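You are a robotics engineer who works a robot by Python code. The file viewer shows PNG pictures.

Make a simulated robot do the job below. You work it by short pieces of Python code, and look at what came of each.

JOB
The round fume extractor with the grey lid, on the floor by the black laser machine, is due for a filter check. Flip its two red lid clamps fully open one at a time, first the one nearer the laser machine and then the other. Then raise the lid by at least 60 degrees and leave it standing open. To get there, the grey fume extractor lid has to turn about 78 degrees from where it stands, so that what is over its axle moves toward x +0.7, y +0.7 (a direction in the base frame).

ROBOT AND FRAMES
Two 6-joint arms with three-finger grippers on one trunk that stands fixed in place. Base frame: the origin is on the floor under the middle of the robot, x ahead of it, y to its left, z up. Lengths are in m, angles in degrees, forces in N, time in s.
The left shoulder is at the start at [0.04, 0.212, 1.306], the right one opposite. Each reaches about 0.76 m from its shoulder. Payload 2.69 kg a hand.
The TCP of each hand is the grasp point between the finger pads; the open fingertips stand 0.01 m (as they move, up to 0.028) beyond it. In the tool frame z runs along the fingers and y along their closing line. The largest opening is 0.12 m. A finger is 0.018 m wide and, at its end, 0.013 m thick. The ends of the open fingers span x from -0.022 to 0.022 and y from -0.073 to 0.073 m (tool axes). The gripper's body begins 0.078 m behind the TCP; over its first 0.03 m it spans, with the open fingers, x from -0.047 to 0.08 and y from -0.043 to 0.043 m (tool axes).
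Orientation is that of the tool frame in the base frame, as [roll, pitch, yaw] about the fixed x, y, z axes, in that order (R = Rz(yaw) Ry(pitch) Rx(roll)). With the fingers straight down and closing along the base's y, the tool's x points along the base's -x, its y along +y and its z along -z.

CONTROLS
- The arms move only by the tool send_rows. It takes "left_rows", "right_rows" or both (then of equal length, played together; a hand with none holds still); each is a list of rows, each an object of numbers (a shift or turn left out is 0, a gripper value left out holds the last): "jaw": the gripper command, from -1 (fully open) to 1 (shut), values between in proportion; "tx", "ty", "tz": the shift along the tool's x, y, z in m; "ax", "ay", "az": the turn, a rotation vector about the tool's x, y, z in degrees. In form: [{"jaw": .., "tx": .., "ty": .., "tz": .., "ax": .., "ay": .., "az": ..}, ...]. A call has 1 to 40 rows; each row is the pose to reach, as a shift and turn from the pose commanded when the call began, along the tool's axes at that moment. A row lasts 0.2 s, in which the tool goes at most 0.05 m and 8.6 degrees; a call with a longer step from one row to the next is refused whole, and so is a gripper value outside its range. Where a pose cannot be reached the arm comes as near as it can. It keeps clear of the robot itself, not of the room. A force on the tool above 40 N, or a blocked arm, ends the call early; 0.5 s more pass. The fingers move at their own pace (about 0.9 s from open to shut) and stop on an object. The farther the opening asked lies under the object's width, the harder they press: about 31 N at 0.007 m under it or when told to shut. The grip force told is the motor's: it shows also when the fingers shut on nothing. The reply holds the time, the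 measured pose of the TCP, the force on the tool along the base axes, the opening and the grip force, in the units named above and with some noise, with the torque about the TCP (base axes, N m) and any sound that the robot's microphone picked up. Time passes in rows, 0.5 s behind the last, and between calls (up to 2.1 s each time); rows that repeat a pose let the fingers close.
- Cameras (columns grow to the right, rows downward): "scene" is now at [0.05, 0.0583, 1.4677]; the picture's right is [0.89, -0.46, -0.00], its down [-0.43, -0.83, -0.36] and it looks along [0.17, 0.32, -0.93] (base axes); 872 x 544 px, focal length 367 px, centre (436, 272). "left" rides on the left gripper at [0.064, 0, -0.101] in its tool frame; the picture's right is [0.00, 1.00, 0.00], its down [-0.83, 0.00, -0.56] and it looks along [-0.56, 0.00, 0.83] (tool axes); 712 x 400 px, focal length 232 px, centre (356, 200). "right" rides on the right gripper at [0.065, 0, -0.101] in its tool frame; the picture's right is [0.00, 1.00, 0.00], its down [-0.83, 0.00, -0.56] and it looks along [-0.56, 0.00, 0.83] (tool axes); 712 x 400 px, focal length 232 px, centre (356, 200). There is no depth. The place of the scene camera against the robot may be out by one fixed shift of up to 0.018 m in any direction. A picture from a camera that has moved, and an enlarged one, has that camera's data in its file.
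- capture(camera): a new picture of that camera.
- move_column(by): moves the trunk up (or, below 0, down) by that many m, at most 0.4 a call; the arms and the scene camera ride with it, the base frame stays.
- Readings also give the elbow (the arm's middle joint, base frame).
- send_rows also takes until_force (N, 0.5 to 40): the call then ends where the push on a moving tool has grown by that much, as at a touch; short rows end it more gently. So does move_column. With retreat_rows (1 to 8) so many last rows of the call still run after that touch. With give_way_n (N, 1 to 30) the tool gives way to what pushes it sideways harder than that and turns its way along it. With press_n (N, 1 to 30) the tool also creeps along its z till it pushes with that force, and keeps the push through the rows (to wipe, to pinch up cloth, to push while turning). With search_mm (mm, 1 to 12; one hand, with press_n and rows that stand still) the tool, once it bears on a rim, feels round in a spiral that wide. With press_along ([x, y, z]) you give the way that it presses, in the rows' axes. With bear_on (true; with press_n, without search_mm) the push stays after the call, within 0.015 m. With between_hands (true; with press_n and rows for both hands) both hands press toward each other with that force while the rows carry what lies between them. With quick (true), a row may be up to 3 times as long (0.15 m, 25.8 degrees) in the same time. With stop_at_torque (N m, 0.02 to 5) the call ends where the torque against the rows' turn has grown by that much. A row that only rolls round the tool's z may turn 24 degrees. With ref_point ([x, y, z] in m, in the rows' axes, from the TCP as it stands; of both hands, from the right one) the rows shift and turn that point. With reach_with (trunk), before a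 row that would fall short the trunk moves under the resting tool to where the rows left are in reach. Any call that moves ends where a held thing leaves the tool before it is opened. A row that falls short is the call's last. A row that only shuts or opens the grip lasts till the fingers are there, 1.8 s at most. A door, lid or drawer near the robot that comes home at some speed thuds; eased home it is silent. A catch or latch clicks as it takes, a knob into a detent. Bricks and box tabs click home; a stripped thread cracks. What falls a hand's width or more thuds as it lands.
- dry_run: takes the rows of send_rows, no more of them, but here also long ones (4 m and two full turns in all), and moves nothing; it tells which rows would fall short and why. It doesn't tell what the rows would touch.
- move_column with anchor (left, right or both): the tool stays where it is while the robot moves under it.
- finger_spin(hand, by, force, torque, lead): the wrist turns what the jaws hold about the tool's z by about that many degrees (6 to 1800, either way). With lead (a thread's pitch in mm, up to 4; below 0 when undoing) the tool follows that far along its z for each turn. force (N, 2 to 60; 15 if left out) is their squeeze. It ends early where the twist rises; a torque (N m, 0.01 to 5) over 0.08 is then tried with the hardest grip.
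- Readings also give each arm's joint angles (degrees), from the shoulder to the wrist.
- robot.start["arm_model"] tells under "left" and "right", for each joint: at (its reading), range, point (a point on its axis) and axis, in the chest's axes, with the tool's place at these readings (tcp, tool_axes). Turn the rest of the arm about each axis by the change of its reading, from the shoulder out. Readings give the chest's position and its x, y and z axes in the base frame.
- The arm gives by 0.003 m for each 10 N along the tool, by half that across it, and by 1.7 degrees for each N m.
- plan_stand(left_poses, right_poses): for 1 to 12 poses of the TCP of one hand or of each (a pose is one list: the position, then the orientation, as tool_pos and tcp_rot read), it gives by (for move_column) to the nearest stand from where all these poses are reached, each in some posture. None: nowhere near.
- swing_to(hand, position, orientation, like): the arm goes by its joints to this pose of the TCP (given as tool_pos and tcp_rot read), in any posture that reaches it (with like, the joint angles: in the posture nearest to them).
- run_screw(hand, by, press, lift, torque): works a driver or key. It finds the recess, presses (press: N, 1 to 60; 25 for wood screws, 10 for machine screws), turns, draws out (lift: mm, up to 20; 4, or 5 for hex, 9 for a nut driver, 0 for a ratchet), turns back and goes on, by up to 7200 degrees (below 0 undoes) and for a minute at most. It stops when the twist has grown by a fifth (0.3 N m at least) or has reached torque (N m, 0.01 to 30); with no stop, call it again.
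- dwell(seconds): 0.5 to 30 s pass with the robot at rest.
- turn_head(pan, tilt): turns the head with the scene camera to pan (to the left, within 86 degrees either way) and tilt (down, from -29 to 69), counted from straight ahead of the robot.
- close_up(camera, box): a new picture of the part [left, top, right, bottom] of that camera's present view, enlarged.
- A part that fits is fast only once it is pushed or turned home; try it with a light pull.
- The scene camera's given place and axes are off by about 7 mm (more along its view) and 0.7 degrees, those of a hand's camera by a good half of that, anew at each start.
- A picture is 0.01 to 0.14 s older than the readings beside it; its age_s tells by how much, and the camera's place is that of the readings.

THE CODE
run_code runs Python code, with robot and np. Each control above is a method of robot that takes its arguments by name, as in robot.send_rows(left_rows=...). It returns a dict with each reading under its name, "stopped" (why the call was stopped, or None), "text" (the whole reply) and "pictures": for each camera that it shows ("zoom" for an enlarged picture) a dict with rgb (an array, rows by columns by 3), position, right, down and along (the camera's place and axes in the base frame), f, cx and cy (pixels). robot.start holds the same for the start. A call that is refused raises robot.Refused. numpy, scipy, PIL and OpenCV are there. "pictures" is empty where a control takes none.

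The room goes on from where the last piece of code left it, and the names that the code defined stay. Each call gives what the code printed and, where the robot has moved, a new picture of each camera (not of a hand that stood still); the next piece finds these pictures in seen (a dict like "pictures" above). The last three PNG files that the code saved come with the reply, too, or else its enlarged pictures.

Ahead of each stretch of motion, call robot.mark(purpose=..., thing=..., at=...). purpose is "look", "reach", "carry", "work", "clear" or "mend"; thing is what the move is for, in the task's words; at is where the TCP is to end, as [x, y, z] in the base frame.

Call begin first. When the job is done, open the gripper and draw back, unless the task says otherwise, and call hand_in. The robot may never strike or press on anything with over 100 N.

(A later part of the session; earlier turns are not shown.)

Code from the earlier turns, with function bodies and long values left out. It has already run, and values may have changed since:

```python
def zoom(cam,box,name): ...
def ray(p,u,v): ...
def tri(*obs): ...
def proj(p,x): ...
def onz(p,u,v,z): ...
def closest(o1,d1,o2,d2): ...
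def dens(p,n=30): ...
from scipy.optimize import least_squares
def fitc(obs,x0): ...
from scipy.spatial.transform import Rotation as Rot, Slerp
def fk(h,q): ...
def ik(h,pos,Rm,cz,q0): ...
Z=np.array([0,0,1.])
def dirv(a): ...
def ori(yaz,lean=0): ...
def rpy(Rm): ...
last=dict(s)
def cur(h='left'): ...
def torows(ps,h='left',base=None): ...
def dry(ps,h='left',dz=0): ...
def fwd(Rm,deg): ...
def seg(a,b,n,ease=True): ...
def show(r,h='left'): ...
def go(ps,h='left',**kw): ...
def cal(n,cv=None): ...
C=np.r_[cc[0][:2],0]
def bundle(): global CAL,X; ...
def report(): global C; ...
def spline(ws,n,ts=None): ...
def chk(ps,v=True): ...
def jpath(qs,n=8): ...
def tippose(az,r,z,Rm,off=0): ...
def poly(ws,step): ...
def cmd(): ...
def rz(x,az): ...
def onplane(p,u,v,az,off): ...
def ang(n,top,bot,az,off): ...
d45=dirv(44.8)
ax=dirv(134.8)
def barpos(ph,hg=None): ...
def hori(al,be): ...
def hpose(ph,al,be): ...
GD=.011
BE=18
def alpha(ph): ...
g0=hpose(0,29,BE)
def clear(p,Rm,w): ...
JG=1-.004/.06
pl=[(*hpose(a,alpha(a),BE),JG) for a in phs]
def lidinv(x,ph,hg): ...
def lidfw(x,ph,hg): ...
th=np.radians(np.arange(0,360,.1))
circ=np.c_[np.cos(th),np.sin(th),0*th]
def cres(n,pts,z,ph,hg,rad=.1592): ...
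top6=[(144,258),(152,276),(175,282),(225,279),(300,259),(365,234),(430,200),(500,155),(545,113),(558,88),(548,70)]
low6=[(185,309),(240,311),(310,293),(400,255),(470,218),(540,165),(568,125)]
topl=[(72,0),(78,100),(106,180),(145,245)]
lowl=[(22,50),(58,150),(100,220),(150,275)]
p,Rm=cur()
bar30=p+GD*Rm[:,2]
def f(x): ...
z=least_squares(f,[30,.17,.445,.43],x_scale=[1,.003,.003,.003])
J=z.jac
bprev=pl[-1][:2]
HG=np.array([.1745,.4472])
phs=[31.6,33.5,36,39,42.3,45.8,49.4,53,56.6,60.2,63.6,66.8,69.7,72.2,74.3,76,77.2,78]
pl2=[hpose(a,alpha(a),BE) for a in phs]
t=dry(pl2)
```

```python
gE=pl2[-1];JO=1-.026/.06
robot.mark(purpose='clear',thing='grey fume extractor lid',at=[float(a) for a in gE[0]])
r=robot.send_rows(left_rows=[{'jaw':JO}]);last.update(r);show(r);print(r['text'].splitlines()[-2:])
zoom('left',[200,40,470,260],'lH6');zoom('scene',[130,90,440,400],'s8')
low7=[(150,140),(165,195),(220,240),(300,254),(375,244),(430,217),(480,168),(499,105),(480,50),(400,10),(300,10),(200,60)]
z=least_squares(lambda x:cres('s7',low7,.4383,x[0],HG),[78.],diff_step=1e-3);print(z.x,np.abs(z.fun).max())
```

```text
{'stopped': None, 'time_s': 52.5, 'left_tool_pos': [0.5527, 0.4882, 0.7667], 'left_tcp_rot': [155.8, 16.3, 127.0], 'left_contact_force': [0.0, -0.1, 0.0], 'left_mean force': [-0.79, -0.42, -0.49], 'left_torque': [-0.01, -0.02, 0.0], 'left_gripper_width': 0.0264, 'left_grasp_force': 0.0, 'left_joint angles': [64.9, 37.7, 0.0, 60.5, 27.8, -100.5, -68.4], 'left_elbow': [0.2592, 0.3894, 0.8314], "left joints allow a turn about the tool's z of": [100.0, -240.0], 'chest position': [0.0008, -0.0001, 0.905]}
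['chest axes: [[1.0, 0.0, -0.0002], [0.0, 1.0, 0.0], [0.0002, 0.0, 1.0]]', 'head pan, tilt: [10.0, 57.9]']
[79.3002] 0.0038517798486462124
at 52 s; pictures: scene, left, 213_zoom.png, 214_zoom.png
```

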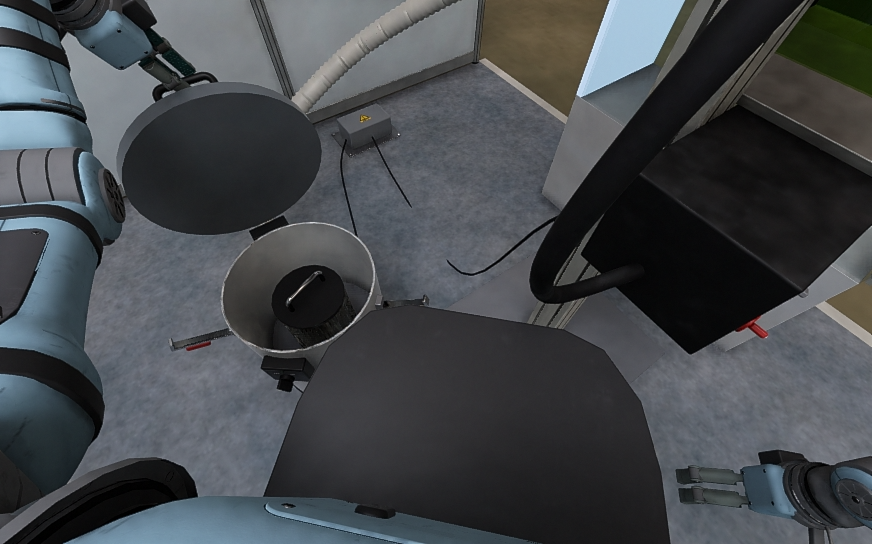

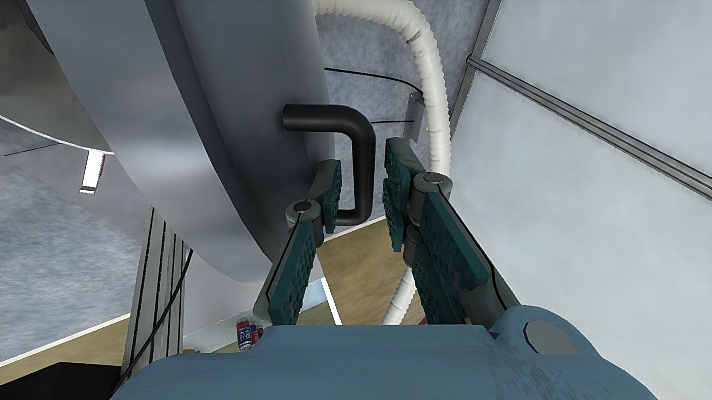

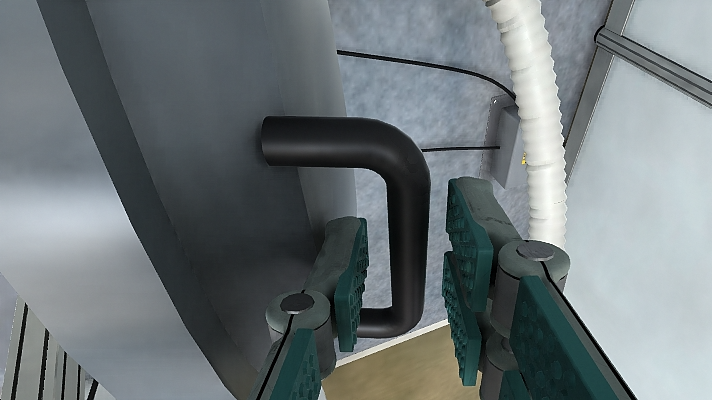

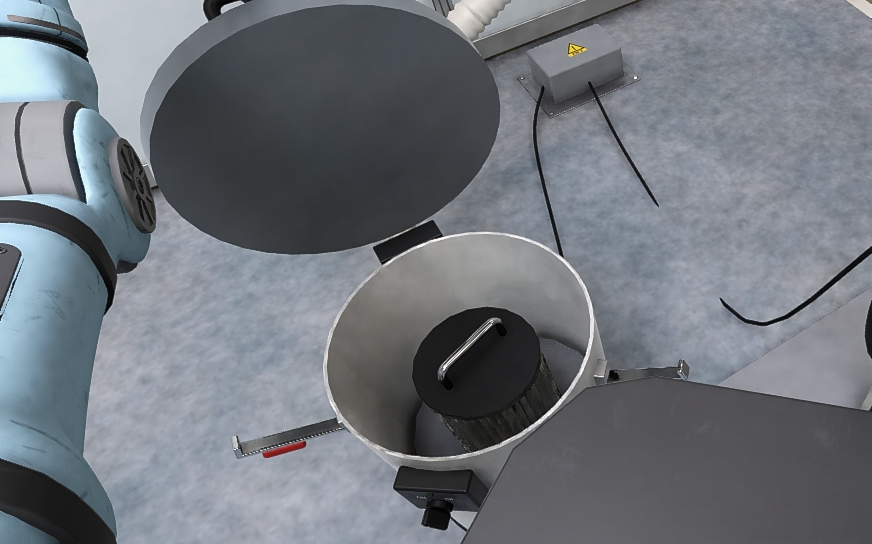

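```python
ws=[gE,(gE[0]-.045*gE[1][:,2],hori(27,18)),(np.array([.455,.47,.895]),hori(46,22))]
pr=spline(ws,12);wr=np.interp(range(12),[0,6,11],[.026,.026,.12])
def clear2(p,Rm,w):
    pts=[(x,sg*(w/2+y),z) for sg in(-1,1) for x in(-.022,0,.022) for y,z in((0,.028),(.013,.028),(.022,-.02))]+[(x,y,-.078) for x in(-.047,.09) for y in(-.043,.043)]
    W=lidinv(p+np.array(pts)@Rm.T,78.5,HG);r_=np.linalg.norm((W-C)[:,:2],axis=1)
    prof=dens([(0,.512),(.12,.494),(.143,.461),(.16,.461),(.16,.438),(0,.438)])
    return round(float(np.min(np.hypot(r_[:,None]-prof[:,0],W[:,2:]-prof[:,1]))),3)
cl=[clear2(*e,w) for e,w in zip(pr,wr)];print(cl);t=dry(pr);print(t)
if 'every row' in t and min(cl[3:])>.012:
    robot.mark(purpose='clear',thing='grey fume extractor lid',at=[.455,.47,.895])
    r=robot.send_rows(left_rows=torows([(*e,max(-1,1-w/.06)) for e,w in zip(pr,wr)],base=gE));last.update(r);show(r);print(r['text'].splitlines()[-2:])
    zoom('scene',[130,90,440,400],'s9')
```

```text
[0.005, 0.005, 0.014, 0.025, 0.028, 0.033, 0.042, 0.047, 0.054, 0.059, 0.061, 0.062]
every row is in reach
{'stopped': None, 'time_s': 55.1, 'left_tool_pos': [0.4564, 0.4718, 0.8945], 'left_tcp_rot': [131.7, 15.0, 118.9], 'left_contact_force': [0.4, 0.4, -0.1], 'left_torque': [0.0, -0.02, -0.02], 'left_gripper_width': 0.1199, 'left_grasp_force': 0.0, 'left_joint angles': [50.4, 62.3, 0.0, 109.2, 52.2, -103.6, -45.1], 'left_elbow': [0.1613, 0.4716, 0.8416], "left joints allow a turn about the tool's z of": [120.0, -210.0], 'chest position': [0.0004, -0.0001, 0.905]}
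['chest axes: [[1.0, 0.0, 0.0003], [0.0, 1.0, -0.0001], [-0.0003, 0.0001, 1.0]]', 'head pan, tilt: [10.0, 57.9]']
at 55 s; pictures: scene, left, 218_zoom.png
```

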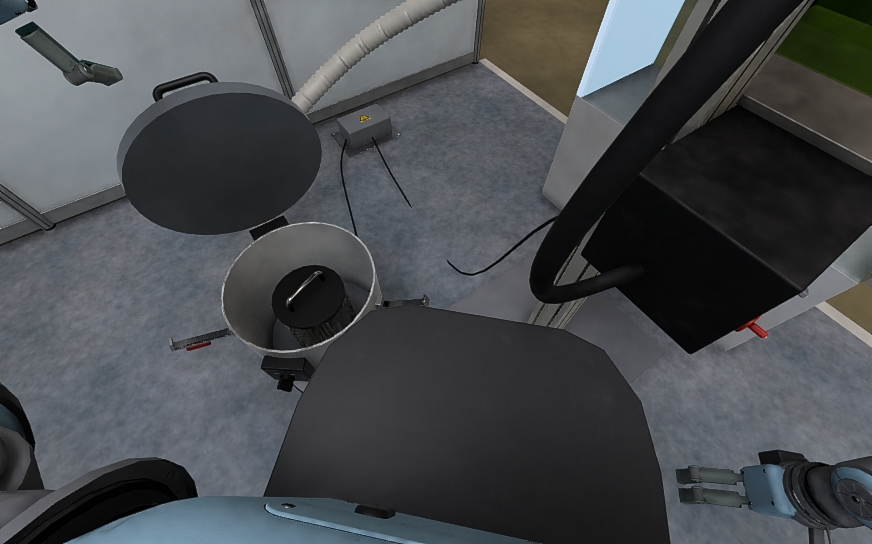

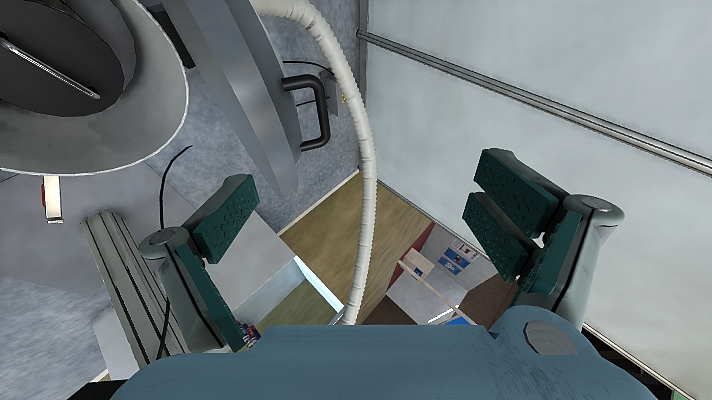

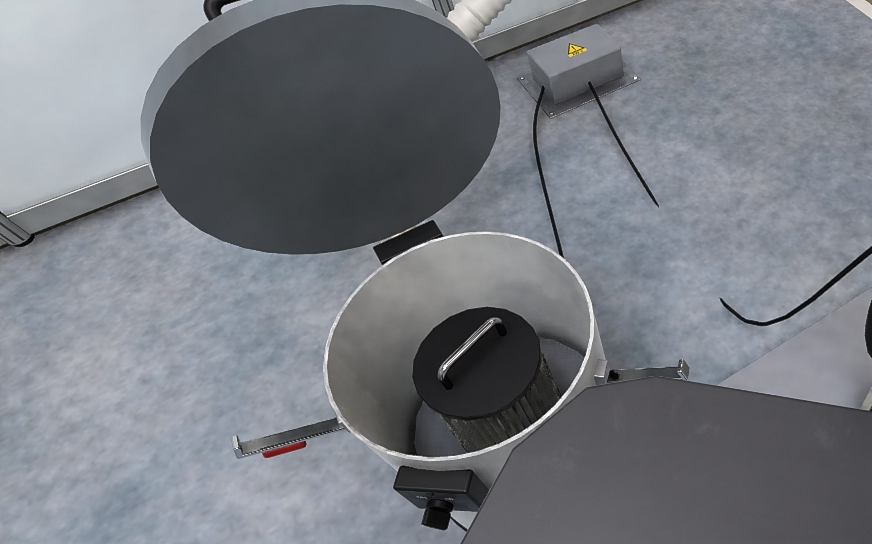

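Request:
hand_in()

```text
Handed in.
```

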